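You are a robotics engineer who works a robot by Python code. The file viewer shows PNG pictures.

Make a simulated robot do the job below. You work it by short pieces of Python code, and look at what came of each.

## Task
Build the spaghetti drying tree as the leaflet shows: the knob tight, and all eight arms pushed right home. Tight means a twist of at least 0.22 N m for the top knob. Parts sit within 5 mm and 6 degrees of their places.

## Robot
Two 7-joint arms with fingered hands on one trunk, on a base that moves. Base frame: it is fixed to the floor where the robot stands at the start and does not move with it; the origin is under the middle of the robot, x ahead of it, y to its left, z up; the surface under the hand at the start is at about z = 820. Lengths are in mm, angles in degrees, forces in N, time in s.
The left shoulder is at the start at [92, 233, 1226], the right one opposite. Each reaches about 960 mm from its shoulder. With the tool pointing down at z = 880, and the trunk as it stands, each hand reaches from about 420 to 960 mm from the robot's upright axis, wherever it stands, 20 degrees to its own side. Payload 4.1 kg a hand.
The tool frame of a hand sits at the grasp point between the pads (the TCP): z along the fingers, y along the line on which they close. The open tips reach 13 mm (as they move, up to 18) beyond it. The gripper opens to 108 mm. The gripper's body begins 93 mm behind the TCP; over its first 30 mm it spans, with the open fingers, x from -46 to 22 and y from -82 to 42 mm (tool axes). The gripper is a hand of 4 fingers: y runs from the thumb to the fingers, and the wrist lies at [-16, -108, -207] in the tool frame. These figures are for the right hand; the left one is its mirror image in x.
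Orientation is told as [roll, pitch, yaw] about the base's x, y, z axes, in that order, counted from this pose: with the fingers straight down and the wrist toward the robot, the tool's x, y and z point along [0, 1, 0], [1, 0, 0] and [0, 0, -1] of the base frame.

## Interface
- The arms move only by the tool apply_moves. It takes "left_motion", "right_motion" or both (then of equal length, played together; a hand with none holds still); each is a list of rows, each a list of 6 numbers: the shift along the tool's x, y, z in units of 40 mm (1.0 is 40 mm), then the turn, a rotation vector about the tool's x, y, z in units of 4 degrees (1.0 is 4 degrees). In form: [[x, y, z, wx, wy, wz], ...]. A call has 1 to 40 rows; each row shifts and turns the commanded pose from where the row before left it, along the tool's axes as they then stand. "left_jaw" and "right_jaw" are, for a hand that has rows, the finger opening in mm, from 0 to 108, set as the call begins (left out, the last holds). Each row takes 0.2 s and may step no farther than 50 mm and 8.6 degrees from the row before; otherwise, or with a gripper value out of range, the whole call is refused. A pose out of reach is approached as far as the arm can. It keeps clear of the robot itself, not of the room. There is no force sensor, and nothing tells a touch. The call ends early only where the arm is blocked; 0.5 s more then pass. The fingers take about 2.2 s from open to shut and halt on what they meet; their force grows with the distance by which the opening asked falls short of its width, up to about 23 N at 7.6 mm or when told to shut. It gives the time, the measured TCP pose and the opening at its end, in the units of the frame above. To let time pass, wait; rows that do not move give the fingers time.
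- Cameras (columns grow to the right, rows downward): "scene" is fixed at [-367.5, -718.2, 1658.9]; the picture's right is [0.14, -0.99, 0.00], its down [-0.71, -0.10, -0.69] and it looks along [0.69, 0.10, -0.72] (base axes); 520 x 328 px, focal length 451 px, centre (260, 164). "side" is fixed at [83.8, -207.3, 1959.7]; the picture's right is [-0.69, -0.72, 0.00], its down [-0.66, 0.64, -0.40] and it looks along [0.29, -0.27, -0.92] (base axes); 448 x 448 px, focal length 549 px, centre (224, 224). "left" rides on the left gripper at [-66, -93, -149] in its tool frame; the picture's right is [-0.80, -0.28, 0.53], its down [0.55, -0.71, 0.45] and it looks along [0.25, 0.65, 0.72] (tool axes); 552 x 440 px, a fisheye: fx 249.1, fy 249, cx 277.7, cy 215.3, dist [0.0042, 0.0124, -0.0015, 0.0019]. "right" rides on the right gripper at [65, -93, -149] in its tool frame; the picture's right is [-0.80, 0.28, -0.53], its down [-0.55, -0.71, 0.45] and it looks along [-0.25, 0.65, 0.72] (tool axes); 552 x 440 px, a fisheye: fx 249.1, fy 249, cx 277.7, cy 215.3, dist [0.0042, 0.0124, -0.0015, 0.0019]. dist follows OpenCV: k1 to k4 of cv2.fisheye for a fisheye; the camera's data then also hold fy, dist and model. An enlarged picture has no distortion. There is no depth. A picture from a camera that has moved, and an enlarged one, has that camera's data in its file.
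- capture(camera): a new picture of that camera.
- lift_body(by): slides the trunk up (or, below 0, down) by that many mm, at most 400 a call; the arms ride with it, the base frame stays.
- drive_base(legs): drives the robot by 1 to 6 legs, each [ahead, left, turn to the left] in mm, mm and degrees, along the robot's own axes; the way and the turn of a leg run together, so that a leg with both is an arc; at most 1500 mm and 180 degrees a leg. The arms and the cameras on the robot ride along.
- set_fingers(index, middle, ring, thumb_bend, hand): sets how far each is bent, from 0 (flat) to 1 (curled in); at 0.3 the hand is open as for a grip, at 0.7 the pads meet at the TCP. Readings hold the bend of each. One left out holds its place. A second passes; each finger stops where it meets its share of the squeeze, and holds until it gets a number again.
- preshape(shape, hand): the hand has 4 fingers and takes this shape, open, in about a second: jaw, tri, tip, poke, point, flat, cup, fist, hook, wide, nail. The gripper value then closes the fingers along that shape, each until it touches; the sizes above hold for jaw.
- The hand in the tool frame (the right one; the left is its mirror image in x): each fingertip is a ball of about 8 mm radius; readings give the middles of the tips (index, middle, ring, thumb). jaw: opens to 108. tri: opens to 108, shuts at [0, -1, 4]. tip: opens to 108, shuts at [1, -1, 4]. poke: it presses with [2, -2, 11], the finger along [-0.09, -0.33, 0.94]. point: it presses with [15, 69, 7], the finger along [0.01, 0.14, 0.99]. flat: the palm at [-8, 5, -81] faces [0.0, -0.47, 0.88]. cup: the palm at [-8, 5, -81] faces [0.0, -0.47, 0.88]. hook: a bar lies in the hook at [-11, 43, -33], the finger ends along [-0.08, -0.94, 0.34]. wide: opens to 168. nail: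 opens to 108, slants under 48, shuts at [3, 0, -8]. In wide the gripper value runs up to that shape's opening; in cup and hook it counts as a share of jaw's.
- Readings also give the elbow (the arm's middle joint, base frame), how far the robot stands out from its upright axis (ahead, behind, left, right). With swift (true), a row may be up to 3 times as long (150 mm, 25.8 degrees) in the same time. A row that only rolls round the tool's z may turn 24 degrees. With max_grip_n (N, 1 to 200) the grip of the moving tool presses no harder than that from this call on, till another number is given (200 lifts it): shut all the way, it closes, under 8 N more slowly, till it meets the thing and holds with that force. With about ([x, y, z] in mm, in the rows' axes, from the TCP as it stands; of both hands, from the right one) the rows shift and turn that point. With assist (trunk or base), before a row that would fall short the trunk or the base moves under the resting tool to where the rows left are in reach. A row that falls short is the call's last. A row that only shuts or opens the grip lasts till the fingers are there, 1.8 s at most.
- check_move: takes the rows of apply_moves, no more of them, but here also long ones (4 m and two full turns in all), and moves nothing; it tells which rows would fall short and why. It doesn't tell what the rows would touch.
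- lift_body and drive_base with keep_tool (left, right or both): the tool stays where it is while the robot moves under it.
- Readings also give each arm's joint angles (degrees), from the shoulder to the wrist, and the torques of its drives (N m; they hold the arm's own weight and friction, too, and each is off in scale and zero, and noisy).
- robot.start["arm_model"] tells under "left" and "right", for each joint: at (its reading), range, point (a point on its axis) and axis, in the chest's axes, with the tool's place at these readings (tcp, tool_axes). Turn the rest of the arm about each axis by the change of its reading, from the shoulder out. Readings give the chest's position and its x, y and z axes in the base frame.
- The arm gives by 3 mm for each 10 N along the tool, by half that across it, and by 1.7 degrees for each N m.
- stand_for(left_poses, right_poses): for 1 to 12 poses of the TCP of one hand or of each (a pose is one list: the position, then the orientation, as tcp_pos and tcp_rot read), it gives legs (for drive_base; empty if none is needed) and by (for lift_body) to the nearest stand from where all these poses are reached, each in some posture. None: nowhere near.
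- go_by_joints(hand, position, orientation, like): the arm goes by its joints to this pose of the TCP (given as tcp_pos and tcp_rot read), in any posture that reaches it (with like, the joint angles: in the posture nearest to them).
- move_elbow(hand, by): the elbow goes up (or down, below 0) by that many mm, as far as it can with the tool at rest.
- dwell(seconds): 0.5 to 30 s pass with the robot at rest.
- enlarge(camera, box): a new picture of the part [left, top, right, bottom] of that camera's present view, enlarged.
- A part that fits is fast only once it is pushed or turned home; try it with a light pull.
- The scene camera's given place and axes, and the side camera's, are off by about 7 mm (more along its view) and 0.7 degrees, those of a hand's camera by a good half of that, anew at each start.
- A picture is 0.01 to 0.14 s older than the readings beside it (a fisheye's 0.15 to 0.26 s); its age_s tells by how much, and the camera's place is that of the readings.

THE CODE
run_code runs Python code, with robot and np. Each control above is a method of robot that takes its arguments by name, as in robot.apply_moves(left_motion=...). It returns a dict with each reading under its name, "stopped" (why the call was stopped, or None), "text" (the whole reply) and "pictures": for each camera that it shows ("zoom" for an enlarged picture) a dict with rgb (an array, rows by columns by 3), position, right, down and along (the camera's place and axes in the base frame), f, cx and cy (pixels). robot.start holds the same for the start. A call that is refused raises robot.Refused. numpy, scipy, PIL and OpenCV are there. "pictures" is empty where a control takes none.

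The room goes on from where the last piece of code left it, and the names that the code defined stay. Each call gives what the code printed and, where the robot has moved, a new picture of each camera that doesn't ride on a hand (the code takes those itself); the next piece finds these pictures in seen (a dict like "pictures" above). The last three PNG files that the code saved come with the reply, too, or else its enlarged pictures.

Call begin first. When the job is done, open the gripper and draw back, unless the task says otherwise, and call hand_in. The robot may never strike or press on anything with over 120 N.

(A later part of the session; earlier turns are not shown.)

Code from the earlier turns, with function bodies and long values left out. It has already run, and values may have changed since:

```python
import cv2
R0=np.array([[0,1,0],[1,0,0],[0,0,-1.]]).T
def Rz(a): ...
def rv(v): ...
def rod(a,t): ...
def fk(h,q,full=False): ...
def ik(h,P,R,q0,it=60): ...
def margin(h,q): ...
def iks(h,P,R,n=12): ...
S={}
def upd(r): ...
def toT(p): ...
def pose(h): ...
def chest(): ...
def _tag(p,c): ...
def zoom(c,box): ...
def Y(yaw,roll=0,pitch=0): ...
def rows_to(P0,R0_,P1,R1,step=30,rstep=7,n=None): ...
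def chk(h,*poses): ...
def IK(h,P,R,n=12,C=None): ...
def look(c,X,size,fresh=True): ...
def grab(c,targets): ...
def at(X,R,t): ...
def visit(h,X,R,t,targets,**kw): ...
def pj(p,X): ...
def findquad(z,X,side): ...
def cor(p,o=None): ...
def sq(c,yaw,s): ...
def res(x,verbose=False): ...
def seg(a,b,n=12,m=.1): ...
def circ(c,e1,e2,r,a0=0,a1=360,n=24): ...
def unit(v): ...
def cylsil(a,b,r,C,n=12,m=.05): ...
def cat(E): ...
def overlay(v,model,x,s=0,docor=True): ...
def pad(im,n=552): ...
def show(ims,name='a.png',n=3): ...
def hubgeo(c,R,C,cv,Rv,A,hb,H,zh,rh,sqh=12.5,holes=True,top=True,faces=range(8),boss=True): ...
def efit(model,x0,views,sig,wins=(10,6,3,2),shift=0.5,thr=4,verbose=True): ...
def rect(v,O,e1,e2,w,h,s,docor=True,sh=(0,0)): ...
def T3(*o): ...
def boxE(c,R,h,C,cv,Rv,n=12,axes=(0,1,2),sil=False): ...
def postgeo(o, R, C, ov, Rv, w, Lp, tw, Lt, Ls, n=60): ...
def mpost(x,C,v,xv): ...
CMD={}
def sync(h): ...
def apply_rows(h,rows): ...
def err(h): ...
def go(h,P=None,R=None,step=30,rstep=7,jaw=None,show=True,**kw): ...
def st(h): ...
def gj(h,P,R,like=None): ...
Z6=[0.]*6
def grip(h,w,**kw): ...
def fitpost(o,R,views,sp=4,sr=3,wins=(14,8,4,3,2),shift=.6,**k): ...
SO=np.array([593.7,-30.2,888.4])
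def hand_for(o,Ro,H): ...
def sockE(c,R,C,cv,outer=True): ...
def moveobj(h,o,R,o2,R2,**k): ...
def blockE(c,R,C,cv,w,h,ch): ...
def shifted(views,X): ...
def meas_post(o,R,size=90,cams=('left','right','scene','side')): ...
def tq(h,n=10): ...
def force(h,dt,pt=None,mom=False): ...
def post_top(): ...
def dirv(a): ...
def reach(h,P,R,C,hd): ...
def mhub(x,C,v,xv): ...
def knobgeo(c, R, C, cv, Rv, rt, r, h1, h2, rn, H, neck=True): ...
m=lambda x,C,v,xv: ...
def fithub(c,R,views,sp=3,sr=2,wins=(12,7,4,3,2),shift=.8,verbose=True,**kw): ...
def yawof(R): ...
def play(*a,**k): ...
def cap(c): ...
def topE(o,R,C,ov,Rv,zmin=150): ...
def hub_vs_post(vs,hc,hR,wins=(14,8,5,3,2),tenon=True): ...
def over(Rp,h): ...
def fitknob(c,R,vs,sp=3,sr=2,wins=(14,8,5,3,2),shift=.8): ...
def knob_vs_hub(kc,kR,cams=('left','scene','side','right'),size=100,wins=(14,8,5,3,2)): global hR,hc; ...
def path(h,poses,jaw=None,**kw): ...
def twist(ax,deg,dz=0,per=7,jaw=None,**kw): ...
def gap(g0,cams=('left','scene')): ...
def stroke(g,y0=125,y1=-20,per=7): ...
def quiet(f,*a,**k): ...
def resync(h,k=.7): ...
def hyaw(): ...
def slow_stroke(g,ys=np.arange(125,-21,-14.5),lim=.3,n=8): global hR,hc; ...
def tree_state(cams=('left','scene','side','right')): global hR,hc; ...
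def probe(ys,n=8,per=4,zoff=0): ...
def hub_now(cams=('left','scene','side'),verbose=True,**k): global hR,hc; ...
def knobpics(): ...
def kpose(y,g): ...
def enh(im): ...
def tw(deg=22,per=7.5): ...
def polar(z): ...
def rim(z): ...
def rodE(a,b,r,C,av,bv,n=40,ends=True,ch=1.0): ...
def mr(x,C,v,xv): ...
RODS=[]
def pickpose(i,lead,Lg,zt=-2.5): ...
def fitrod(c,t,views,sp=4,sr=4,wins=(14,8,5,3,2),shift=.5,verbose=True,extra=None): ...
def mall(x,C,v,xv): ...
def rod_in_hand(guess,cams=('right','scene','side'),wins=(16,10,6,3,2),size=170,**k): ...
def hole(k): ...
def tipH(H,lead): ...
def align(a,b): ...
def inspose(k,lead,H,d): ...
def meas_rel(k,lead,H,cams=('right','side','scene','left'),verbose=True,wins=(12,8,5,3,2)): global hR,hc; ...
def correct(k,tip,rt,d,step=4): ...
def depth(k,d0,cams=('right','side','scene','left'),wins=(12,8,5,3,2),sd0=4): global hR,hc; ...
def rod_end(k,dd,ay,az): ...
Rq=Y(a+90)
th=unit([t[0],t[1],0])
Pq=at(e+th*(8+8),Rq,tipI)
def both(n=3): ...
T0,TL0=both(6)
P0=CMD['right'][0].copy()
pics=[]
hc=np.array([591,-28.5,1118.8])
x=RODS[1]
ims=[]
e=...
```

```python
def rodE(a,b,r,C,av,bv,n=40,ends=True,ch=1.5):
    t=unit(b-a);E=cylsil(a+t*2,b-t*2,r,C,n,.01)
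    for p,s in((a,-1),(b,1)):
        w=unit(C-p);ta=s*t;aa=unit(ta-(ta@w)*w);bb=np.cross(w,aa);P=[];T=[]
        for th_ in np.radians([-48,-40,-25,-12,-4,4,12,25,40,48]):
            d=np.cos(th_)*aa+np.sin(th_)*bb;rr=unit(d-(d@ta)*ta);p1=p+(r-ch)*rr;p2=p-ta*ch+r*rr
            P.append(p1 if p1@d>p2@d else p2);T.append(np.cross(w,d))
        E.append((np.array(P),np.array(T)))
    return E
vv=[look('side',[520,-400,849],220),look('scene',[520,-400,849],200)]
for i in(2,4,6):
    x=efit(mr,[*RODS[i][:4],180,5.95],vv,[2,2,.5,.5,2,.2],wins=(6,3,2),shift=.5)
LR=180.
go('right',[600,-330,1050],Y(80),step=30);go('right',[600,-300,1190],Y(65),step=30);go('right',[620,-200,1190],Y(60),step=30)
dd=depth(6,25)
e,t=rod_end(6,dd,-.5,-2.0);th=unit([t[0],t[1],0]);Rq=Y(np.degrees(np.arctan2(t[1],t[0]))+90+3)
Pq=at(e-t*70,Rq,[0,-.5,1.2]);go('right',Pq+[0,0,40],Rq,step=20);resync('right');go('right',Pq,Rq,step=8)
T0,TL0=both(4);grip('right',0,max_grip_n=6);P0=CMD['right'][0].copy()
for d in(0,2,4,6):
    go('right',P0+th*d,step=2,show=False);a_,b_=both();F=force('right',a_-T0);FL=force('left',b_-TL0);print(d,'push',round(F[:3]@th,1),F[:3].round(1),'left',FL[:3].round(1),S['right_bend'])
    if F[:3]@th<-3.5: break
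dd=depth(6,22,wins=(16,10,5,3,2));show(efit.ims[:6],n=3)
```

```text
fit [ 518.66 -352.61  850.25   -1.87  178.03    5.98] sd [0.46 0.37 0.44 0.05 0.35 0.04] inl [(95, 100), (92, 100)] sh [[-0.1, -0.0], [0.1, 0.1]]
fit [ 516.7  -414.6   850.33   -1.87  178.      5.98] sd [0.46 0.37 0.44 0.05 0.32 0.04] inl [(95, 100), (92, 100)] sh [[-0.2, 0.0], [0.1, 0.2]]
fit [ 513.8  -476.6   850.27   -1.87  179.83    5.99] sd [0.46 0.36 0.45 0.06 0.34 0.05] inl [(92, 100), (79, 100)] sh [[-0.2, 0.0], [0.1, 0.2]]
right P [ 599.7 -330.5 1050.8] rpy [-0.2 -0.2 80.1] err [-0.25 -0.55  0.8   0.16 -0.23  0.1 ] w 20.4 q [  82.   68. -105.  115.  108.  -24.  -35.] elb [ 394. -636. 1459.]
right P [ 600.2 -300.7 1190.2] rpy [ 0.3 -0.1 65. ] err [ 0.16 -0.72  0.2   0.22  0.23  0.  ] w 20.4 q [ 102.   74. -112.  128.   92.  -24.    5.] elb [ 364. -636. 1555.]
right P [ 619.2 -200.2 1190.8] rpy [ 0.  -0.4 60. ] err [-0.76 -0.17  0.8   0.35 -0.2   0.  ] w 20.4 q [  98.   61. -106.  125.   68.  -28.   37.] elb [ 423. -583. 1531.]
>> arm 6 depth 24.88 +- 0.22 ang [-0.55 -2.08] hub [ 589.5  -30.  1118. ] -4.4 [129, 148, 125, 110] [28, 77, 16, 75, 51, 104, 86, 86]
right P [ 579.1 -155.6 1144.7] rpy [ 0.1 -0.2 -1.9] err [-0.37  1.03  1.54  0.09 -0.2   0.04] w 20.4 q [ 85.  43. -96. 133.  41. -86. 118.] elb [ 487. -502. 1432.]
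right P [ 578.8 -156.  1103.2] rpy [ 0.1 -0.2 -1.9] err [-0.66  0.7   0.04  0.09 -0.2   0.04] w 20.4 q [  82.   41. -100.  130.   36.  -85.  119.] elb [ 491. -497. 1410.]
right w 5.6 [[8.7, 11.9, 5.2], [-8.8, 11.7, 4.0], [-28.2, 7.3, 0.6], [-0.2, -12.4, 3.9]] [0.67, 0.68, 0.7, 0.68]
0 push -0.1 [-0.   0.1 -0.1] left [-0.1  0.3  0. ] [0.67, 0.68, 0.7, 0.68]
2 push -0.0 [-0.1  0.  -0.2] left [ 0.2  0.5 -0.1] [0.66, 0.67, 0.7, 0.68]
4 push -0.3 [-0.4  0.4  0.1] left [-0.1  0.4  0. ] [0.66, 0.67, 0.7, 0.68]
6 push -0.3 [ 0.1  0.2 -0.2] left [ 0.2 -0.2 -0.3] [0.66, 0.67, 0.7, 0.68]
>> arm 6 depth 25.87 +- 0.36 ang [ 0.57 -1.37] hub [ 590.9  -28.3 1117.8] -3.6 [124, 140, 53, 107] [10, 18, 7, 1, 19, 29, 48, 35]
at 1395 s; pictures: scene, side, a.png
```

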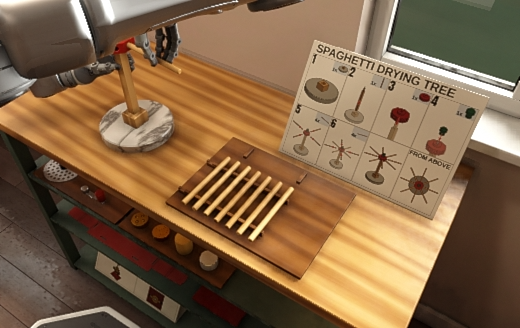

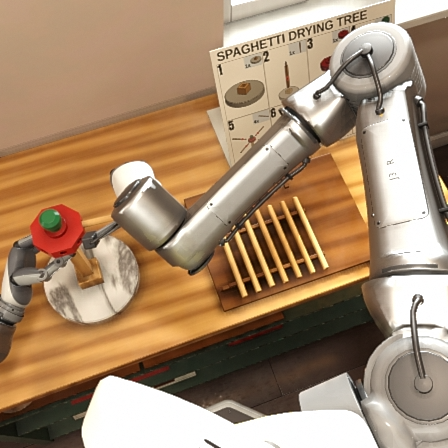

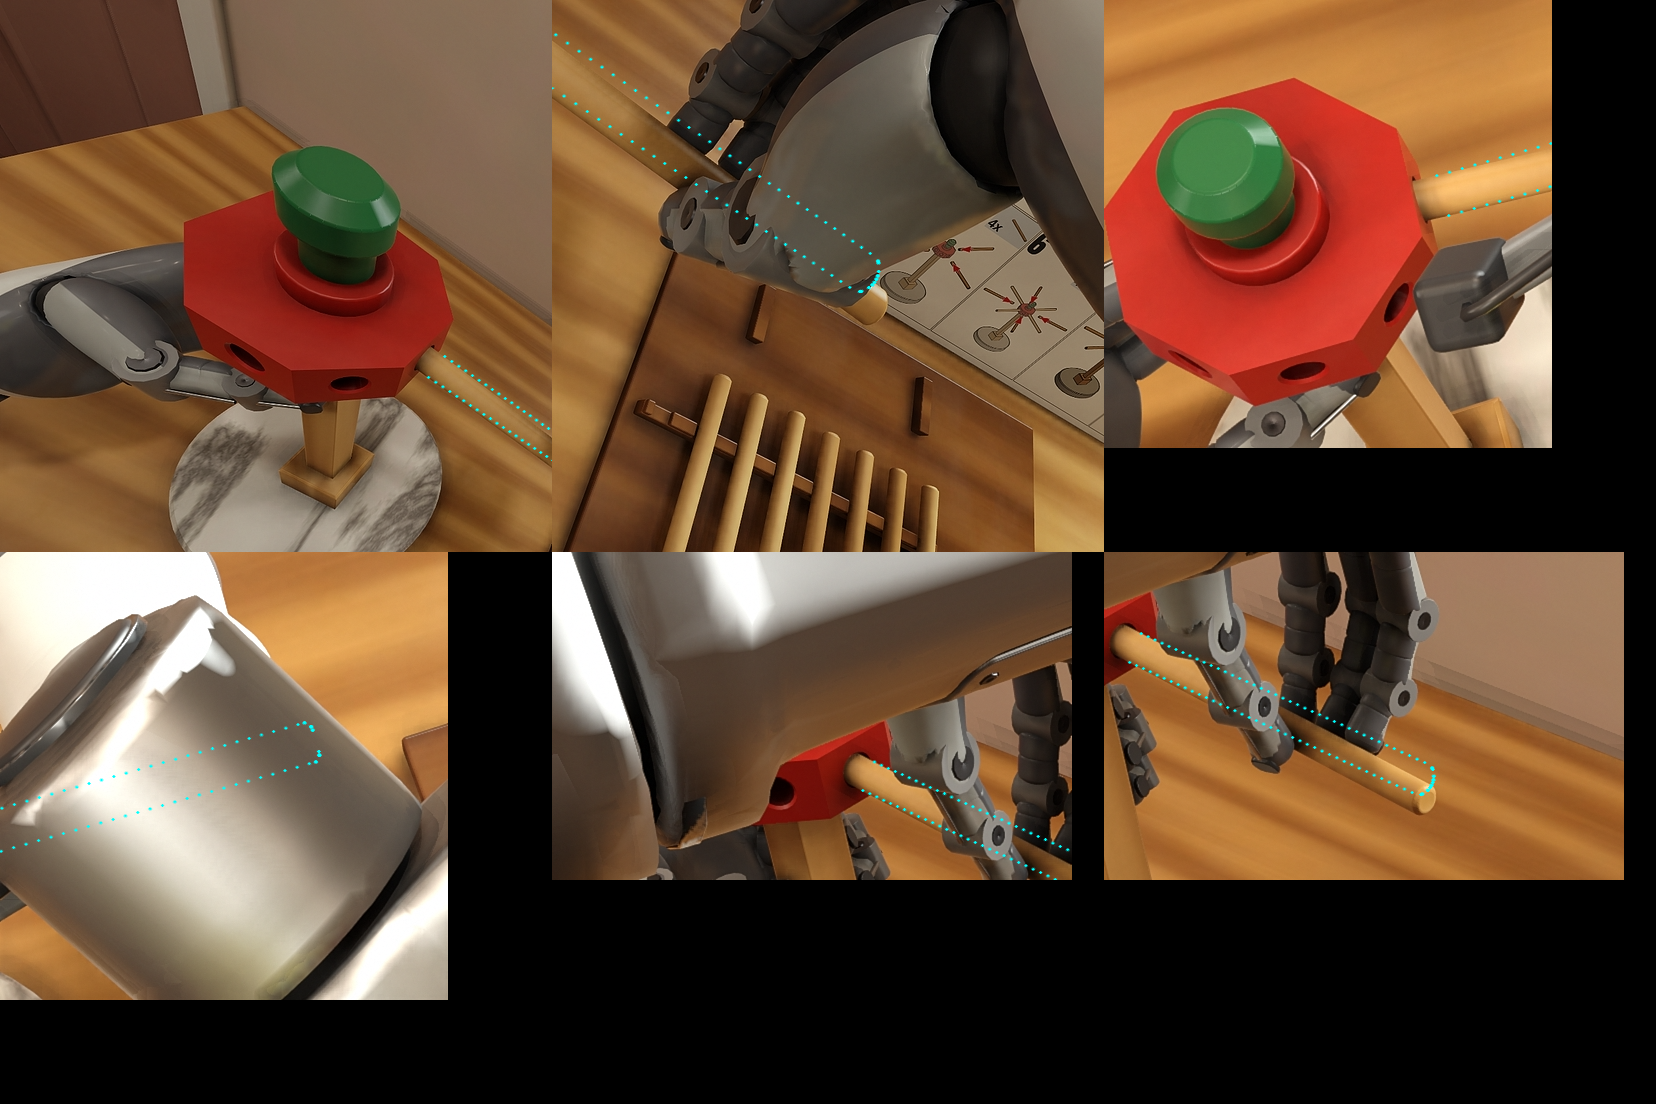

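```python
for d in(2,0,-2,-4,-6,-8):
    go('right',P0+th*d,step=2,show=False);a_,b_=both();F=force('right',a_-T0);print(d,'push',round(F[:3]@th,1),F[:3].round(1))
    if F[:3]@th>3.5: break
grip('right',30)
go('right',CMD['right'][0]+[0,0,50],step=12);go('right',[600,-300,1190],Y(65),step=30);go('right',[590,-330,1030],Y(88),step=30);resync('right')
x=RODS[3];R=Y(88.2);ims=[]
go('right',at(x[:3],R,[75,-20,130]),R,step=25)
for s in(-1,1):
    e=x[:3]+dirv(x[3])*90*s
    z=look('right',e,30);im=rect(z,e,dirv(x[3]),dirv(x[3]+90),24,24,23);im=(255*(im/255.)**.6).astype(np.uint8)
    for m_ in range(-3,4): cv2.line(im,(276+23*m_,20),(276+23*m_,120),(0,255,255),1)
    ims.append(im)
show(ims,n=2)
```

```text
2 push 1.4 [-0.4 -1.4  0.2]
0 push 3.0 [-0.3 -3.   0.4]
-2 push 4.5 [-0.5 -4.5  1.4]
right w 30.3 [[9.1, 21.9, 5.0], [-8.6, 23.0, 4.1], [-27.9, 22.3, -0.2], [-1.1, -24.3, 2.8]] [0.59, 0.59, 0.59, 0.58]
right P [ 578.9 -155.7 1152.9] rpy [ 0.1 -0.2 -1.9] err [-0.82 -1.07 -0.26  0.09 -0.2   0.04] w 30.3 q [ 87.  43. -96. 133.  43. -86. 118.] elb [ 488. -497. 1446.]
right P [ 599.4 -302.1 1190.1] rpy [ 0.2  0.  64.6] err [-0.56 -2.1   0.1   0.09  0.18 -0.4 ] w 30.2 q [ 104.   73. -114.  128.   91.  -22.    6.] elb [ 365. -638. 1561.]
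right P [ 590.1 -331.2 1030.5] rpy [ 0.3 -0.2 87.7] err [ 0.06 -1.2   0.5   0.21  0.29 -0.3 ] w 30.2 q [  78.   66. -101.  112.  116.  -29.  -50.] elb [ 398. -634. 1442.]
right P [ 593.8 -366.4  980.1] rpy [-0.2 -0.1 88.2] err [-0.59 -0.28 -0.34  0.09 -0.2  -0.  ] w 30.2 q [ 71.  65. -98. 105. 119. -31. -60.] elb [ 394. -643. 1403.]
at 1413 s; pictures: scene, side, a.png
```

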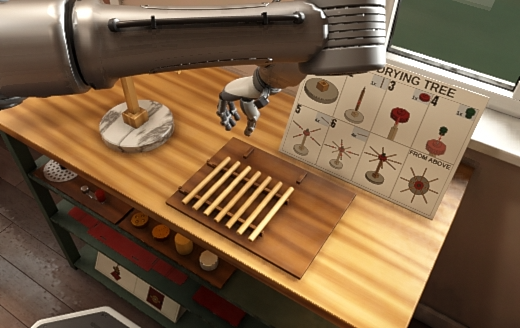

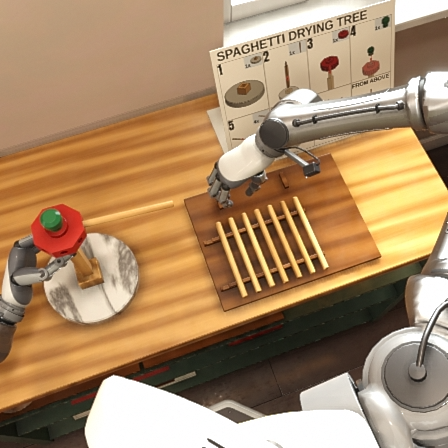

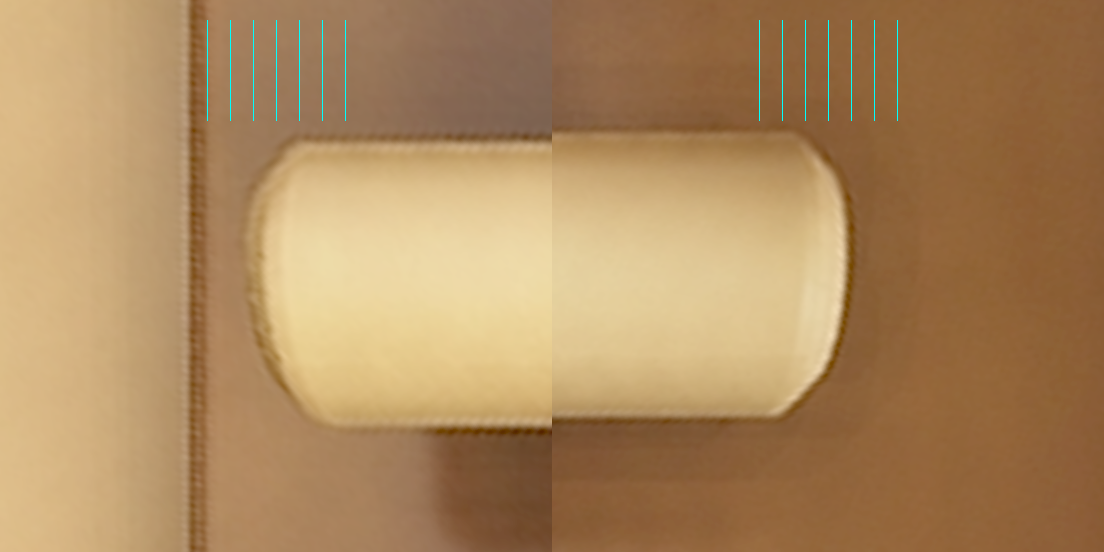

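```python
def pick(i):
    x=RODS[i].copy();R=Y(x[3]+90);d=dirv(x[3]);p=x[:3]-d*9.5;p[2]=850.35
    Pp=at(p,R,[0,-3,1.2])
    go('right',Pp+[0,0,90],R,step=30,jaw=23,show=False,max_grip_n=6);resync('right')
    go('right',Pp+[0,0,28],R,step=20,show=False);resync('right',.5)
    vs=[look(c,x[:3],170) for c in('right','side','scene')]
    rc,rt=fitrod(x[:3]-d*.7,d,vs,sp=1.5,sr=.5,wins=(8,5,3,2),verbose=False);dv=rc-(x[:3]-d*.7)
    print('>> rod',i,'shift',dv.round(1),efit.q)
    if np.linalg.norm(dv)>2.5 or efit.q[0][0]<40: show(efit.ims);raise RuntimeError('rod moved?')
    E=[]
    for h in(20,15,10): go('right',Pp+[0,0,h],R,step=8,show=False);E.append(err('right'))
    E=np.mean(E,0);P_,R_=CMD['right'];CMD['right']=(P_+E[:3],R_)
    T0=tq('right',3)[0]
    for h in(4,0):
        go('right',Pp+[0,0,h],R,step=3,show=False);F=force('right',tq('right',2)[0]-T0)
        if np.linalg.norm(F[:3])>4: raise RuntimeError(f'contact {h} {F}')
    print('>> at pick',err('right').round(1),F[:3].round(1))
    play('right',[Z6]*7,jaw=0,max_grip_n=6)
    go('right',Pp+[0,0,12],R,step=4,show=False)
    H=rod_in_hand((np.array([-9.,-2,1.2]),np.array([-1.,0,0])),wins=(12,8,5,3,2),verbose=False,sp=2,sr=3)
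    return H
H=pick(1);show(efit.ims)
```

```text
>> rod 1 shift [-0.1  0.3 -1. ] [(83, 120), (59, 120), (90, 120)]
>> at pick [-1.1  0.3 -0.3  0.1 -0.  -0. ] [0.3 1.7 0.3]
>> t 1430.1 rod in hand: centre x -9.9 y,z at x=0 [-0.5  1.5] slope [ 0.07 -0.01] [(83, 120), (72, 120), (57, 120)] [0.68, 0.68, 0.7, 0.67]
at 1430 s; pictures: scene, side, a.png
```

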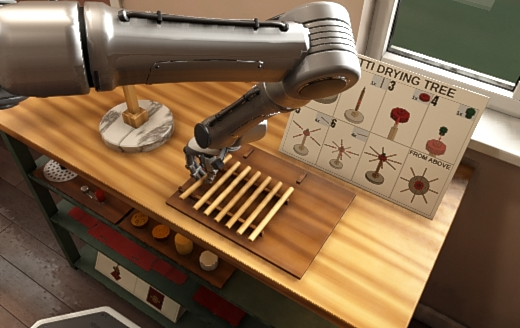

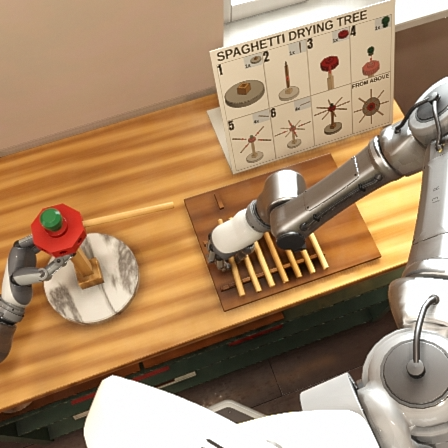

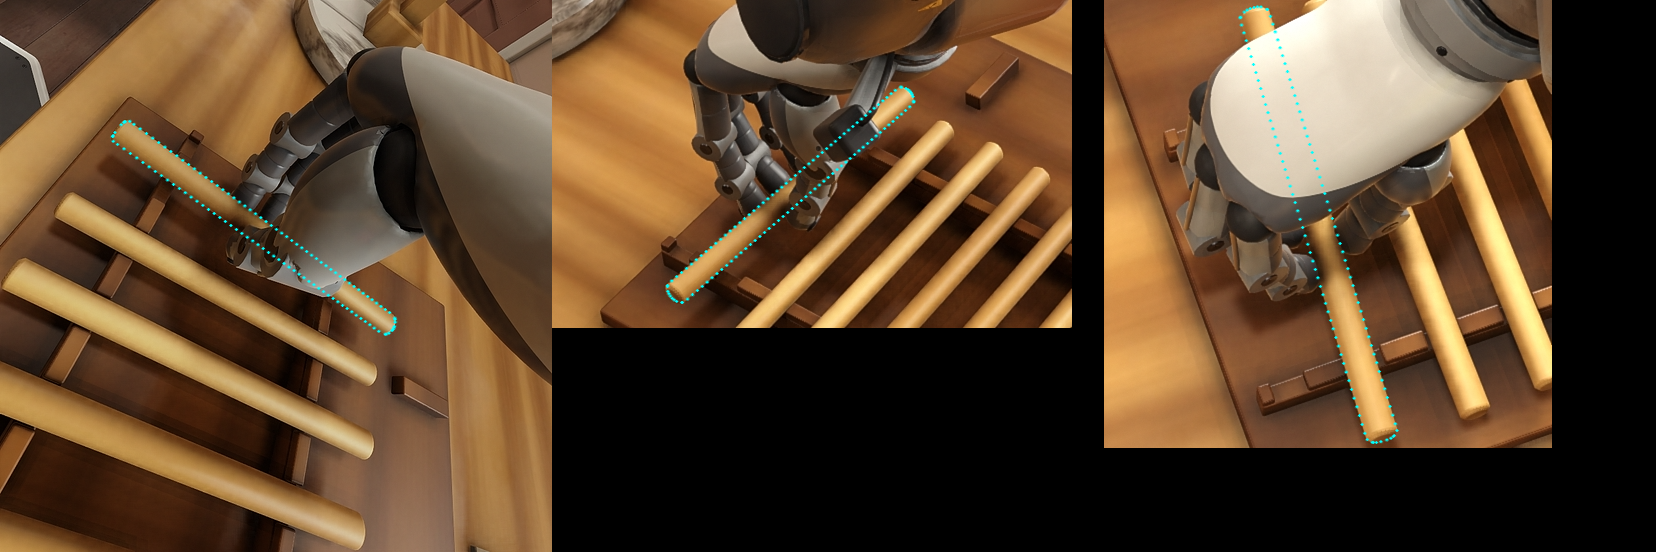

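```python
def approach(k,lead,H,via=()):
    P,R=CMD['right'];Pi,Ri=inspose(k,lead,H,16);y1=yawof(Ri@R0.T);y0=hyaw()
    ym=y0+np.clip(y1-y0,-35,20)
    ps=[(np.array([540,min(P[1],-370),960.]),R),(np.array([600,-380,1195.]),Y(ym))]+list(via)+[(np.r_[Pi[:2],1195],Ri)]
    c,n=hole(k);tx=chk('right',*ps,(Pi,Ri),(Pi-n*45,Ri))
    if not tx.startswith('every'): print(tx);raise RuntimeError('reach')
    for p,r in ps: go('right',p,r,step=25,rstep=5,show=False)
    resync('right');go('right',Pi+[0,0,25],Ri,step=20,show=False);resync('right',.5);go('right',Pi,Ri,step=10)
hc=np.array([590.5,-29,1118.5]);hR=Rz(-4)
approach(0,1,H)
tip,rt,H,rel,ang=meas_rel(0,1,H);show(meas_rel.ims,n=3)
```

```text
right P [ 727.8  -38.3 1105.7] rpy [-0.5  0.  90. ] err [-0.44 -0.15 -1.29  0.01 -0.17 -0.04] w 7.4 q [  96.   23. -122.   59.   -7.   38.   97.] elb [ 512. -364. 1453.]
>> hub [ 589.1  -29.  1118.4] [ 0.1 -0.5 -3.8] [136, 132, 149, 54] | tip out,side,up [15.48 -0.03  2.15] ang [-0.31 -1.71] sd [0.18 0.14 0.16 0.06 0.05] [46, 79, 32, 38, 57, 93, 87, 86] inhand -8.4 [-0.4 -0.9]
at 1442 s; pictures: scene, side, a.png
```

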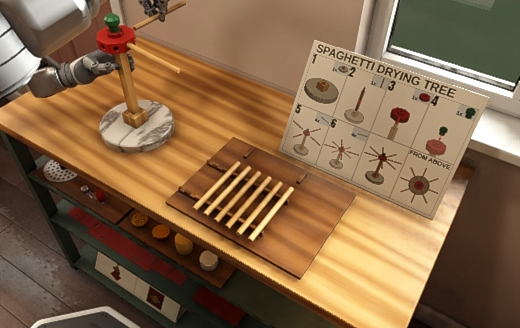

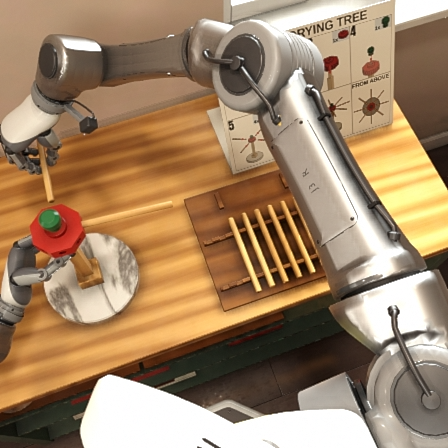

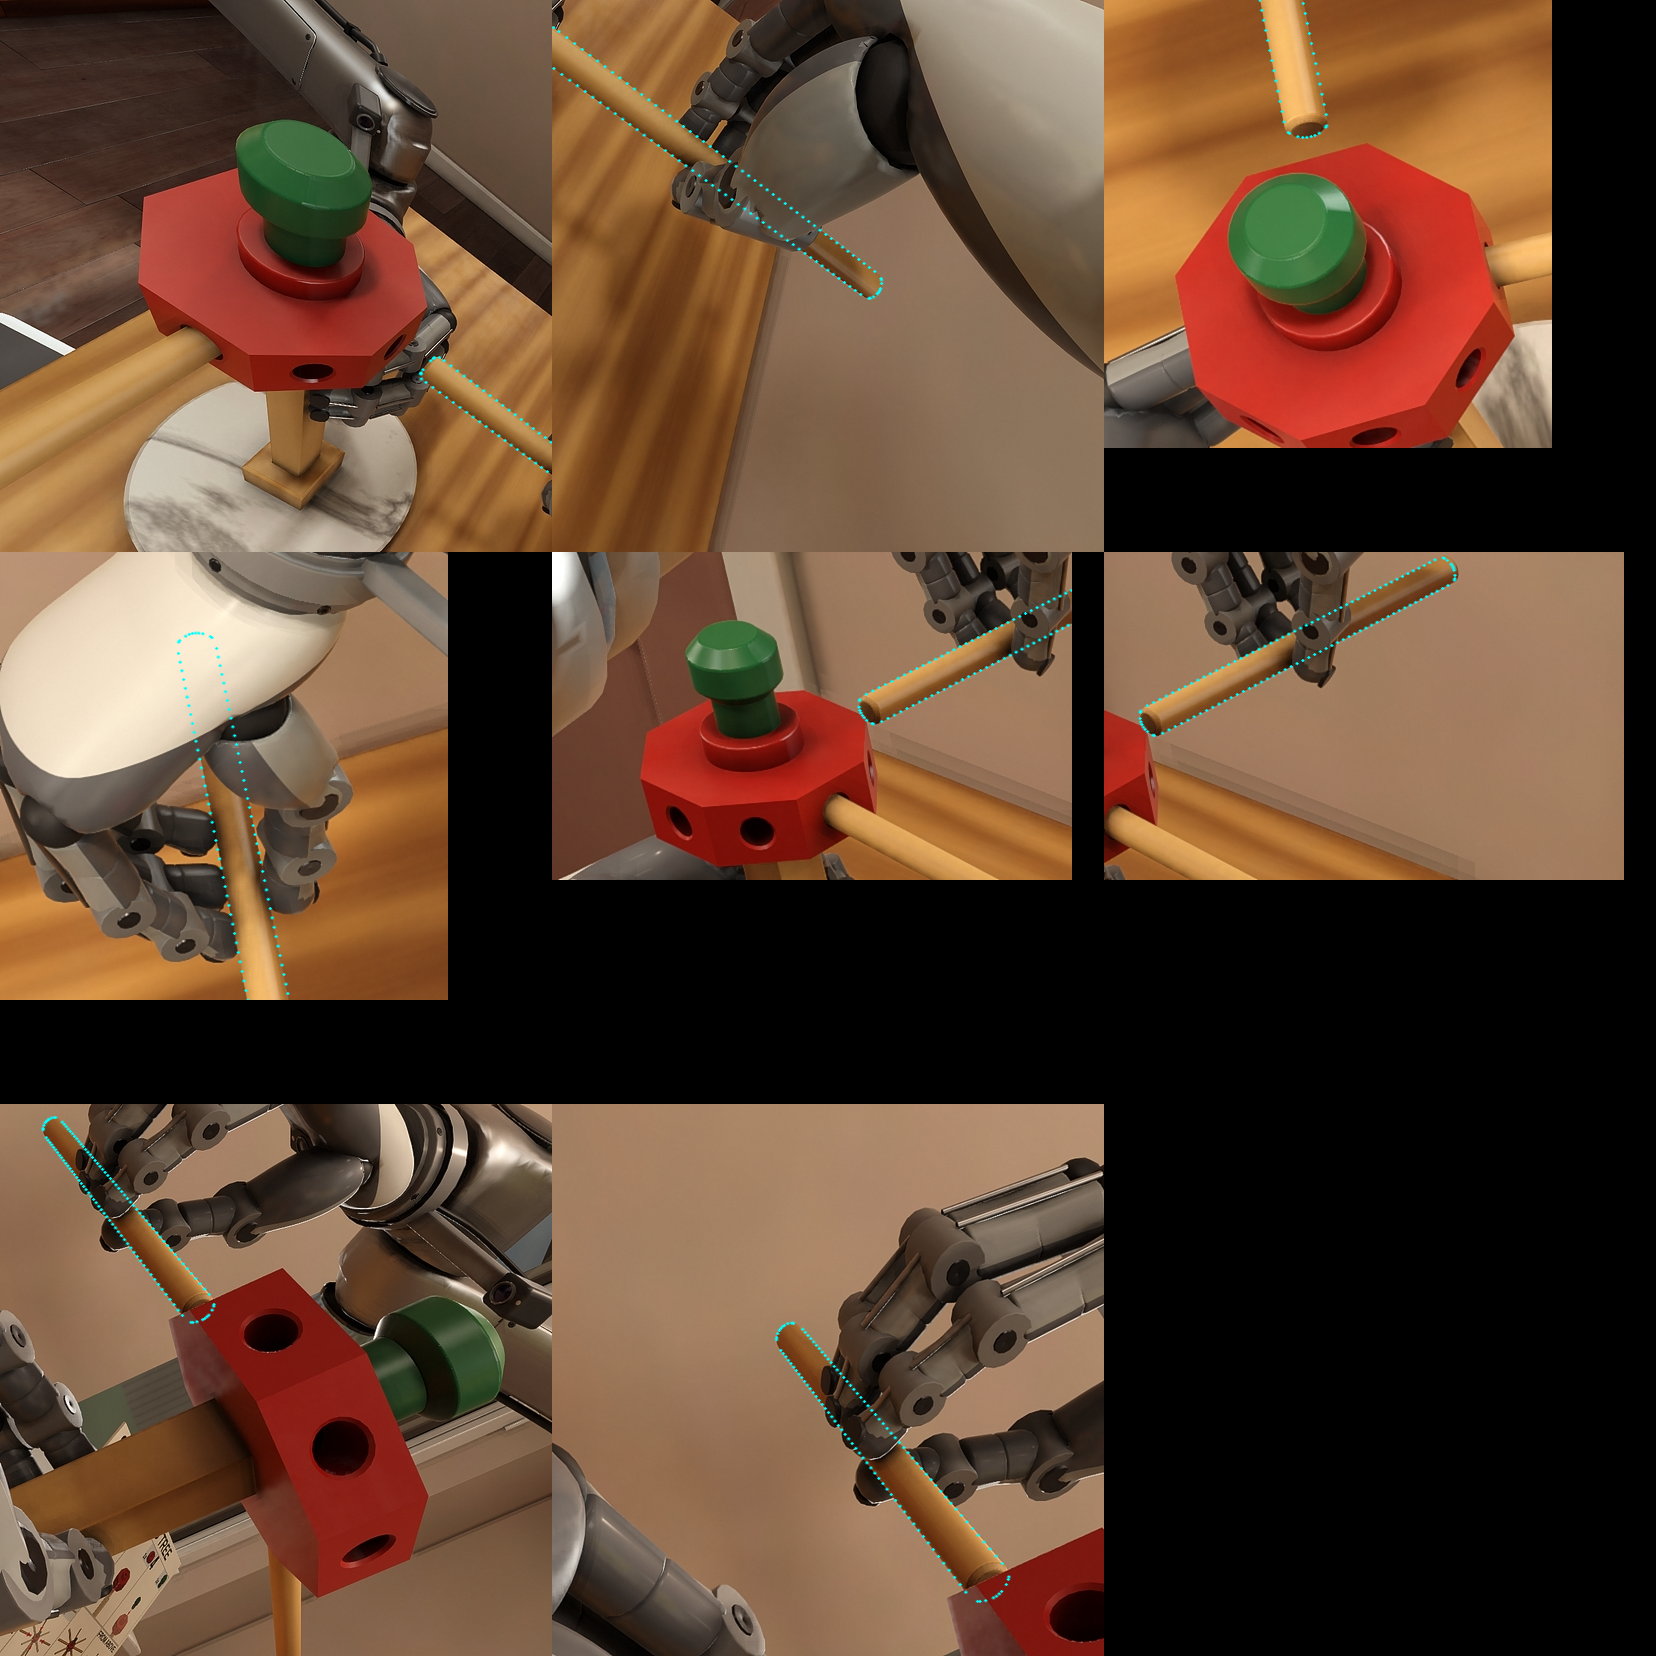

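```python
ARM={}
def depth(k,d0=25,cams=('right','side','scene','left'),starts=((0,-2),(-1.5,-1.5),(1.5,-1.5),(0,0)),pics=None):
    global hc,hR
    c,n=hole(k)
    vs=[look(cm,hc-[0,0,10]+n*15,125) for cm in cams];tails=[look(cm,c+n*(LR-d0-25),100,False) for cm in cams]
    hc,hR=fithub(hc,hR,vs,sp=[2,2,.3],sr=[.7,.7,1],shift=1.5,boss=False,verbose=False);q=efit.q
    v2=shifted(vs,hc);allv=[]
    for i in range(len(cams)):
        if q[i][0]<40: continue
        t=dict(tails[i]);t['cx']+=(v2[i]['cx']-vs[i]['cx'])/vs[i]['f']*t['f'];t['cy']+=(v2[i]['cy']-vs[i]['cy'])/vs[i]['f']*t['f'];allv+=[t,v2[i]]
    c,n=hole(k);Q=hR@Rz(45*k)
    def f(x): t=unit(Q@[1,np.radians(x[1]),np.radians(x[2])]);return c+t*3,c+t*(LR-x[0])
    def m(x,C,v,xv):
        E=rodE(*f(x),5.98,C,*f(xv),n=40);return E[:2]+E[3:]*2
    best=None
    for s in starts:
        x=efit(m,[d0,*s],allv,[3,1.5,1.5],wins=(12,8,5,3,2),shift=.4,verbose=False);sc_=sum(a[0] for a in efit.q)
        if best is None or sc_>best[0]: best=(sc_,x,efit.sd,efit.q,efit.ims)
    _,x,sd_,qq,depth.ims=best;ARM[k]=x
    print('>> arm',k,'depth',x[0].round(2),'+-',sd_[0].round(2),'ang',x[1:].round(2),'hub',hc.round(1),round(yawof(hR),1),[a[0] for a in q],[a[0] for a in qq]);return x[0]
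def insert(k,lead,H,tip,rt):
    correct(k,tip,rt,7)
    for it in range(3):
        tip,rt,H,rel,ang=meas_rel(k,lead,H,wins=(8,5,3,2))
        if np.hypot(rel[1],rel[2])<1.3 and np.abs(ang).max()<1.2: break
        correct(k,tip,rt,7)
    else: raise RuntimeError('not aligned')
    correct(k,tip,rt,3);c,n=hole(k)
    T0=tq('right',3)[0];P0=CMD['right'][0]-n*3;log=[]
    for d in(1,4,8,14,20,24,26,28,30,32,34):
        go('right',P0-n*d,step=2,show=False);F=force('right',tq('right',2)[0]-T0)[:3];log.append((d,round(F@n,1),round(np.linalg.norm(np.cross(F,n)),1)))
        if F@n>3.6 or np.linalg.norm(F)>5.5: break
    print('>> travel, push, side',[tuple(map(float,l)) for l in log])
    if d<24: raise RuntimeError('stuck early')
    return H,P0,n,d
def release(n):
    go('right',CMD['right'][0]+n*1.0,step=1,show=False)
    play('right',[Z6]*3,jaw=30)
    go('right',CMD['right'][0]+[0,0,30]+n*3,step=8,show=False);go('right',CMD['right'][0]+[0,0,55],step=20,show=False)
H,P0,n,d=insert(0,1,H,tip,rt)
release(n);depth(0);show(depth.ims[:6])
```

```text
>> hub [ 588.1  -28.9 1118.3] [ 0.1 -0.5 -3.8] [125, 117, 153, 62] | tip out,side,up [ 8.31 -0.01  1.03] ang [-0.   -0.57] sd [0.2  0.15 0.16 0.07 0.05] [49, 80, 29, 40, 59, 91, 80, 81] inhand -8.1 [-1.9 -0.7]
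>> travel, push, side [(1.0, 0.2, 0.5), (4.0, 0.2, 0.4), (8.0, 0.0, 0.7), (14.0, 0.2, 0.6), (20.0, 0.4, 1.0), (24.0, 0.9, 1.2), (26.0, 2.7, 1.0), (28.0, 3.6, 1.0), (30.0, 3.3, 1.1), (32.0, 3.3, 1.2), (34.0, 3.4, 0.7)]
>> arm 0 depth 24.48 +- 0.32 ang [-0.41 -1.55] hub [ 588.6  -28.4 1118.1] -4.5 [109, 135, 151, 80] [66, 33, 31, 21, 99, 55, 91, 92]
at 1473 s; pictures: scene, side, a.png
```

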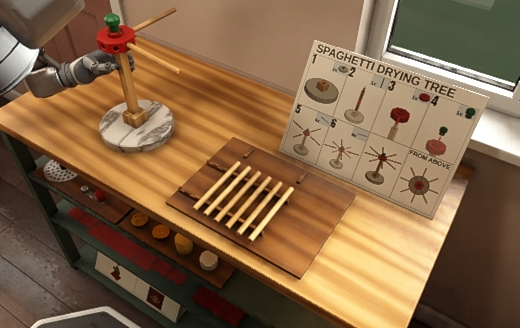

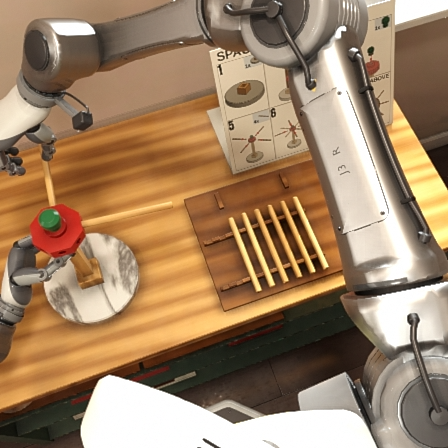

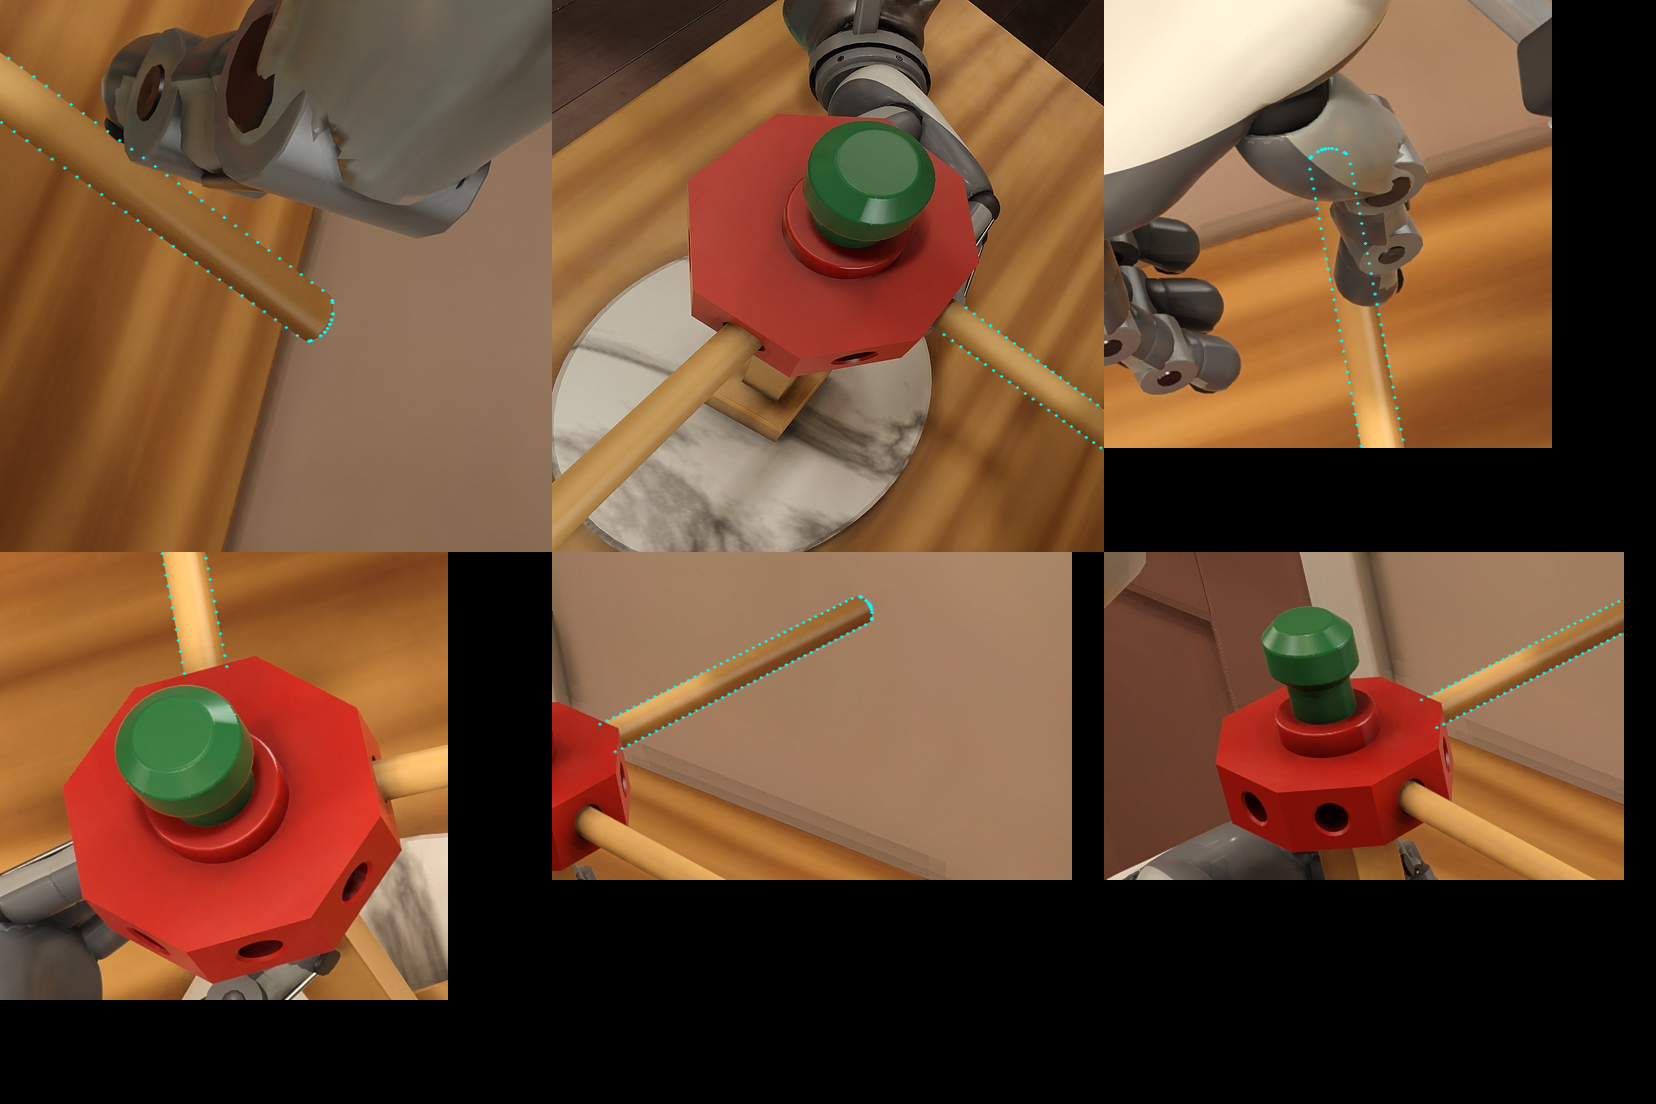

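```python
def to_tray():
    P,R=CMD['right'];go('right',np.r_[P[:2],1205],R,step=25,show=False)
    y=hyaw();go('right',[600,-380,1205],Y(np.clip(y,45,90)),step=35,show=False);go('right',[560,-400,1020],Y(88),step=35,show=False);st('right')
def approach(k,lead,H,via=()):
    P,R=CMD['right'];Pi,Ri=inspose(k,lead,H,16);y1=yawof(Ri@R0.T);y0=hyaw()
    ym=y0+np.clip(y1-y0,-35,20)
    ps=[(np.array([540,min(P[1],-370),960.]),R),(np.array([600,-380,1205.]),Y(ym))]+list(via)+[(np.r_[Pi[:2],1205],Ri)]
    c,n=hole(k);tx=chk('right',*ps,(Pi,Ri),(Pi-n*45,Ri))
    if not tx.startswith('every'): print(tx);raise RuntimeError('reach')
    for p,r in ps: go('right',p,r,step=25,rstep=5,show=False)
    resync('right');go('right',Pi+[0,0,25],Ri,step=20,show=False);resync('right',.5);go('right',Pi,Ri,step=10)
to_tray();H=pick(2);show(efit.ims,'b.png')
p0=H[0]-H[1]*H[0][0]/H[1][0];assert -1.5<p0[2]<3.5
approach(2,-1,H)
tip,rt,H,rel,ang=meas_rel(2,-1,H);show(meas_rel.ims,n=3)
```

```text
right P [ 559.2 -399.3 1020.7] rpy [ 0.1  0.  87.9] err [-0.83  0.69  0.7   0.    0.1  -0.1 ] w 28.5 q [  79.   72. -122.   99.  -22.   30.   74.] elb [ 365. -664. 1446.]
>> rod 2 shift [-0.1 -0.4 -0.5] [(80, 120), (76, 120), (93, 120)]
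>> at pick [-1.9  0.3  1.7 -0.2 -0.1  0.2] [-0.1 -0.2  0.4]
>> t 1494.9 rod in hand: centre x -10.7 y,z at x=0 [-3.3  3.7] slope [ 0.07 -0.01] [(81, 120), (64, 120), (66, 120)] [0.69, 0.69, 0.7, 0.65]
Traceback (most recent call last):
  File "code98", line 14, in <module>
    p0=H[0]-H[1]*H[0][0]/H[1][0];assert -1.5<p0[2]<3.5
                                        ^^^^^^^^^^^^^^
AssertionError
at 1495 s; pictures: scene, side, b.png
```

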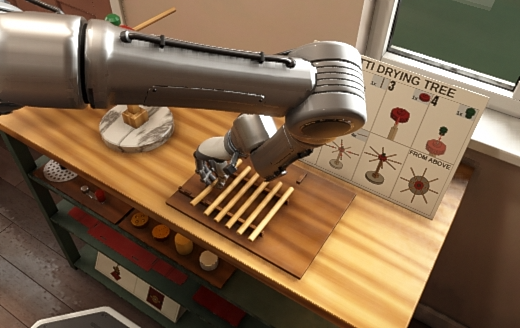

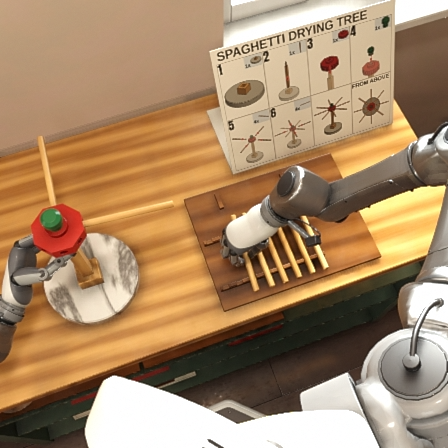

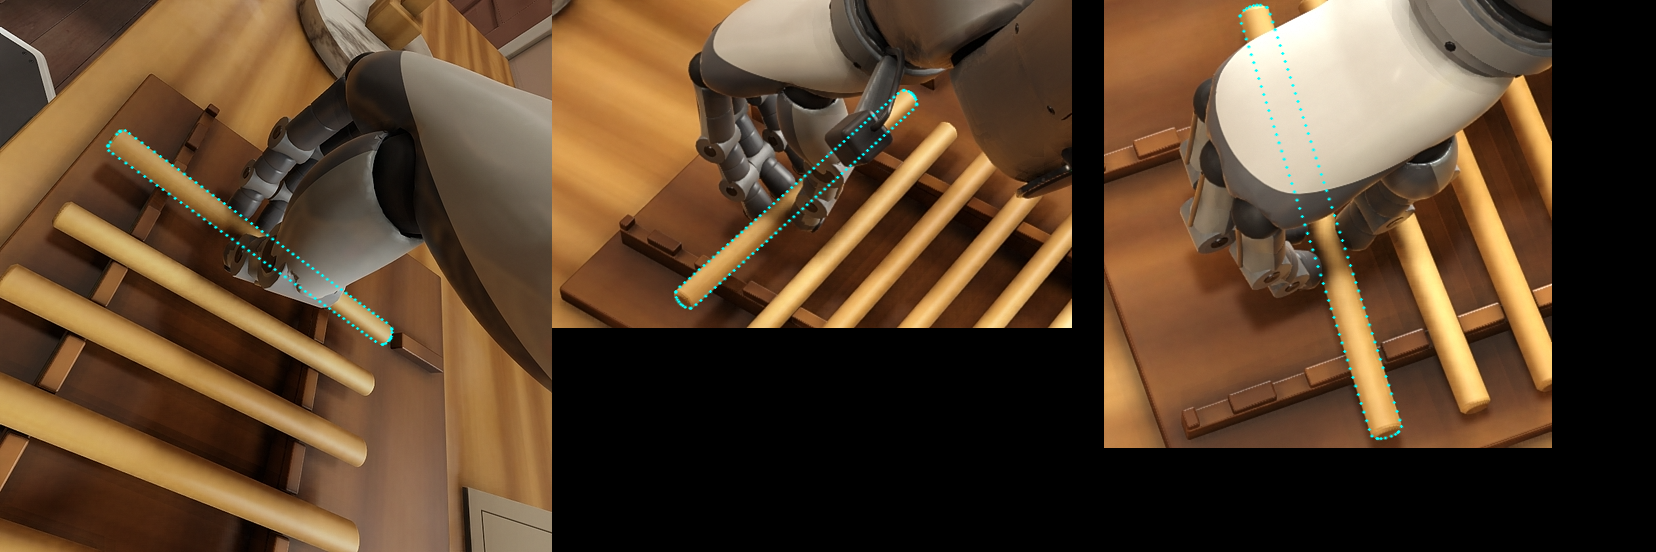

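```python
st('right');st('left')
for i in range(3):
    H=rod_in_hand(H,wins=(8,5,3,2),verbose=False,sp=2,sr=2);upd(robot.dwell(seconds=7))
H=rod_in_hand(H,wins=(8,5,3,2),verbose=False,sp=2,sr=2);show(efit.ims)
```

```text
right P [ 507.7 -348.5  865. ] rpy [-0.1  0.2 88.4] err [-1.43  0.56  1.45 -0.2  -0.09  0.18] w 8.8 q [  59.   59. -115.   93.  -21.   16.   65.] elb [ 379. -639. 1318.]
left P [ 595.   -27.6 1035.7] rpy [-104.8    0.    -1.9] err [ 0.01 -2.6   0.7   0.2  -0.01  0.1 ] w 14.8 q [  4.  24. -14.  92. 132. -41.  -4.] elb [ 170.  263. 1056.]
>> t 1494.9 rod in hand: centre x -10.8 y,z at x=0 [-3.3  3.8] slope [ 0.07 -0.  ] [(83, 120), (63, 120), (66, 120)] [0.69, 0.69, 0.7, 0.65]
>> t 1501.9 rod in hand: centre x -10.8 y,z at x=0 [-2.9  4.9] slope [ 0.07 -0.06] [(81, 120), (71, 120), (67, 120)] [0.68, 0.7, 0.7, 0.65]
>> t 1508.9 rod in hand: centre x -10.7 y,z at x=0 [-2.5  5.4] slope [ 0.04 -0.09] [(83, 120), (67, 120), (64, 120)] [0.68, 0.69, 0.7, 0.66]
>> t 1515.9 rod in hand: centre x -10.7 y,z at x=0 [-2.9  6.3] slope [ 0.01 -0.14] [(85, 120), (69, 120), (64, 120)] [0.68, 0.69, 0.7, 0.65]
at 1516 s; pictures: scene, side, a.png
```

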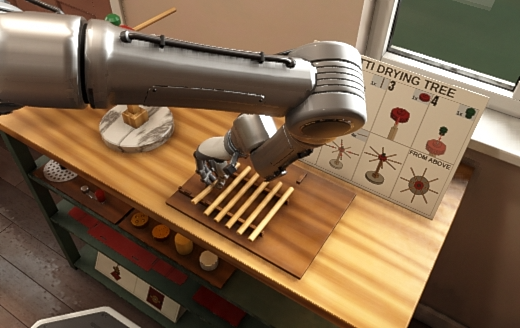

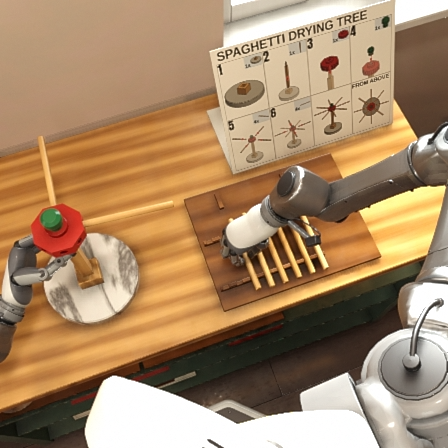

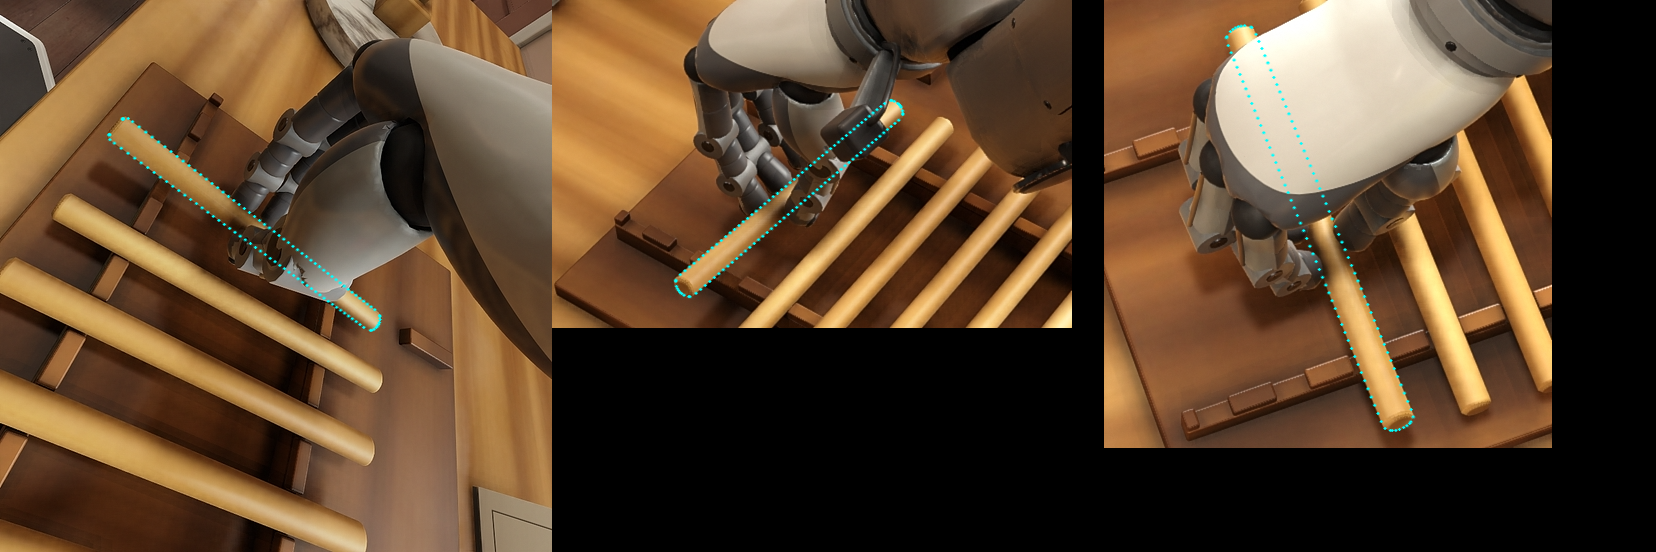

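```python
go('right',CMD['right'][0]-[0,0,7],step=3)
play('right',[Z6]*3,jaw=23)
go('right',CMD['right'][0]+[0,0,25],step=6)
vs=[look(c,RODS[2][:3],170) for c in('right','side','scene')]
rc,rt=fitrod(RODS[2][:3],dirv(-1.8),vs,sp=2,sr=1,wins=(10,6,3,2));print(rc,rt,RODS[2]);show(efit.ims)
```

```text
right P [ 509. -349.  856.] rpy [-0.2  0.1 88.5] err [-0.16  0.12 -0.55 -0.11 -0.2   0.28] w 7.5 q [  58.   59. -114.   92.  -21.   16.   65.] elb [ 381. -636. 1313.]
right P [ 508.9 -349.7  881.6] rpy [-0.2  0.2 88.4] err [-0.21 -0.55  0.05 -0.21 -0.19  0.18] w 23.2 q [  61.   61. -116.   95.  -22.   16.   67.] elb [ 382. -640. 1335.]
fit [-0.07  0.79 -0.54 -0.18  0.08] sd [0.3  0.27 0.39 0.06 0.11] inl [(82, 120), (76, 120), (87, 120)] sh [[0.5, -0.6], [0.5, 0.0], [0.2, 0.3]]
[ 518.49 -351.6   849.83] [ 1.   -0.03  0.  ] [ 518.56 -352.39  850.37   -1.78  178.34    5.95]
at 1521 s; pictures: scene, side, a.png
```

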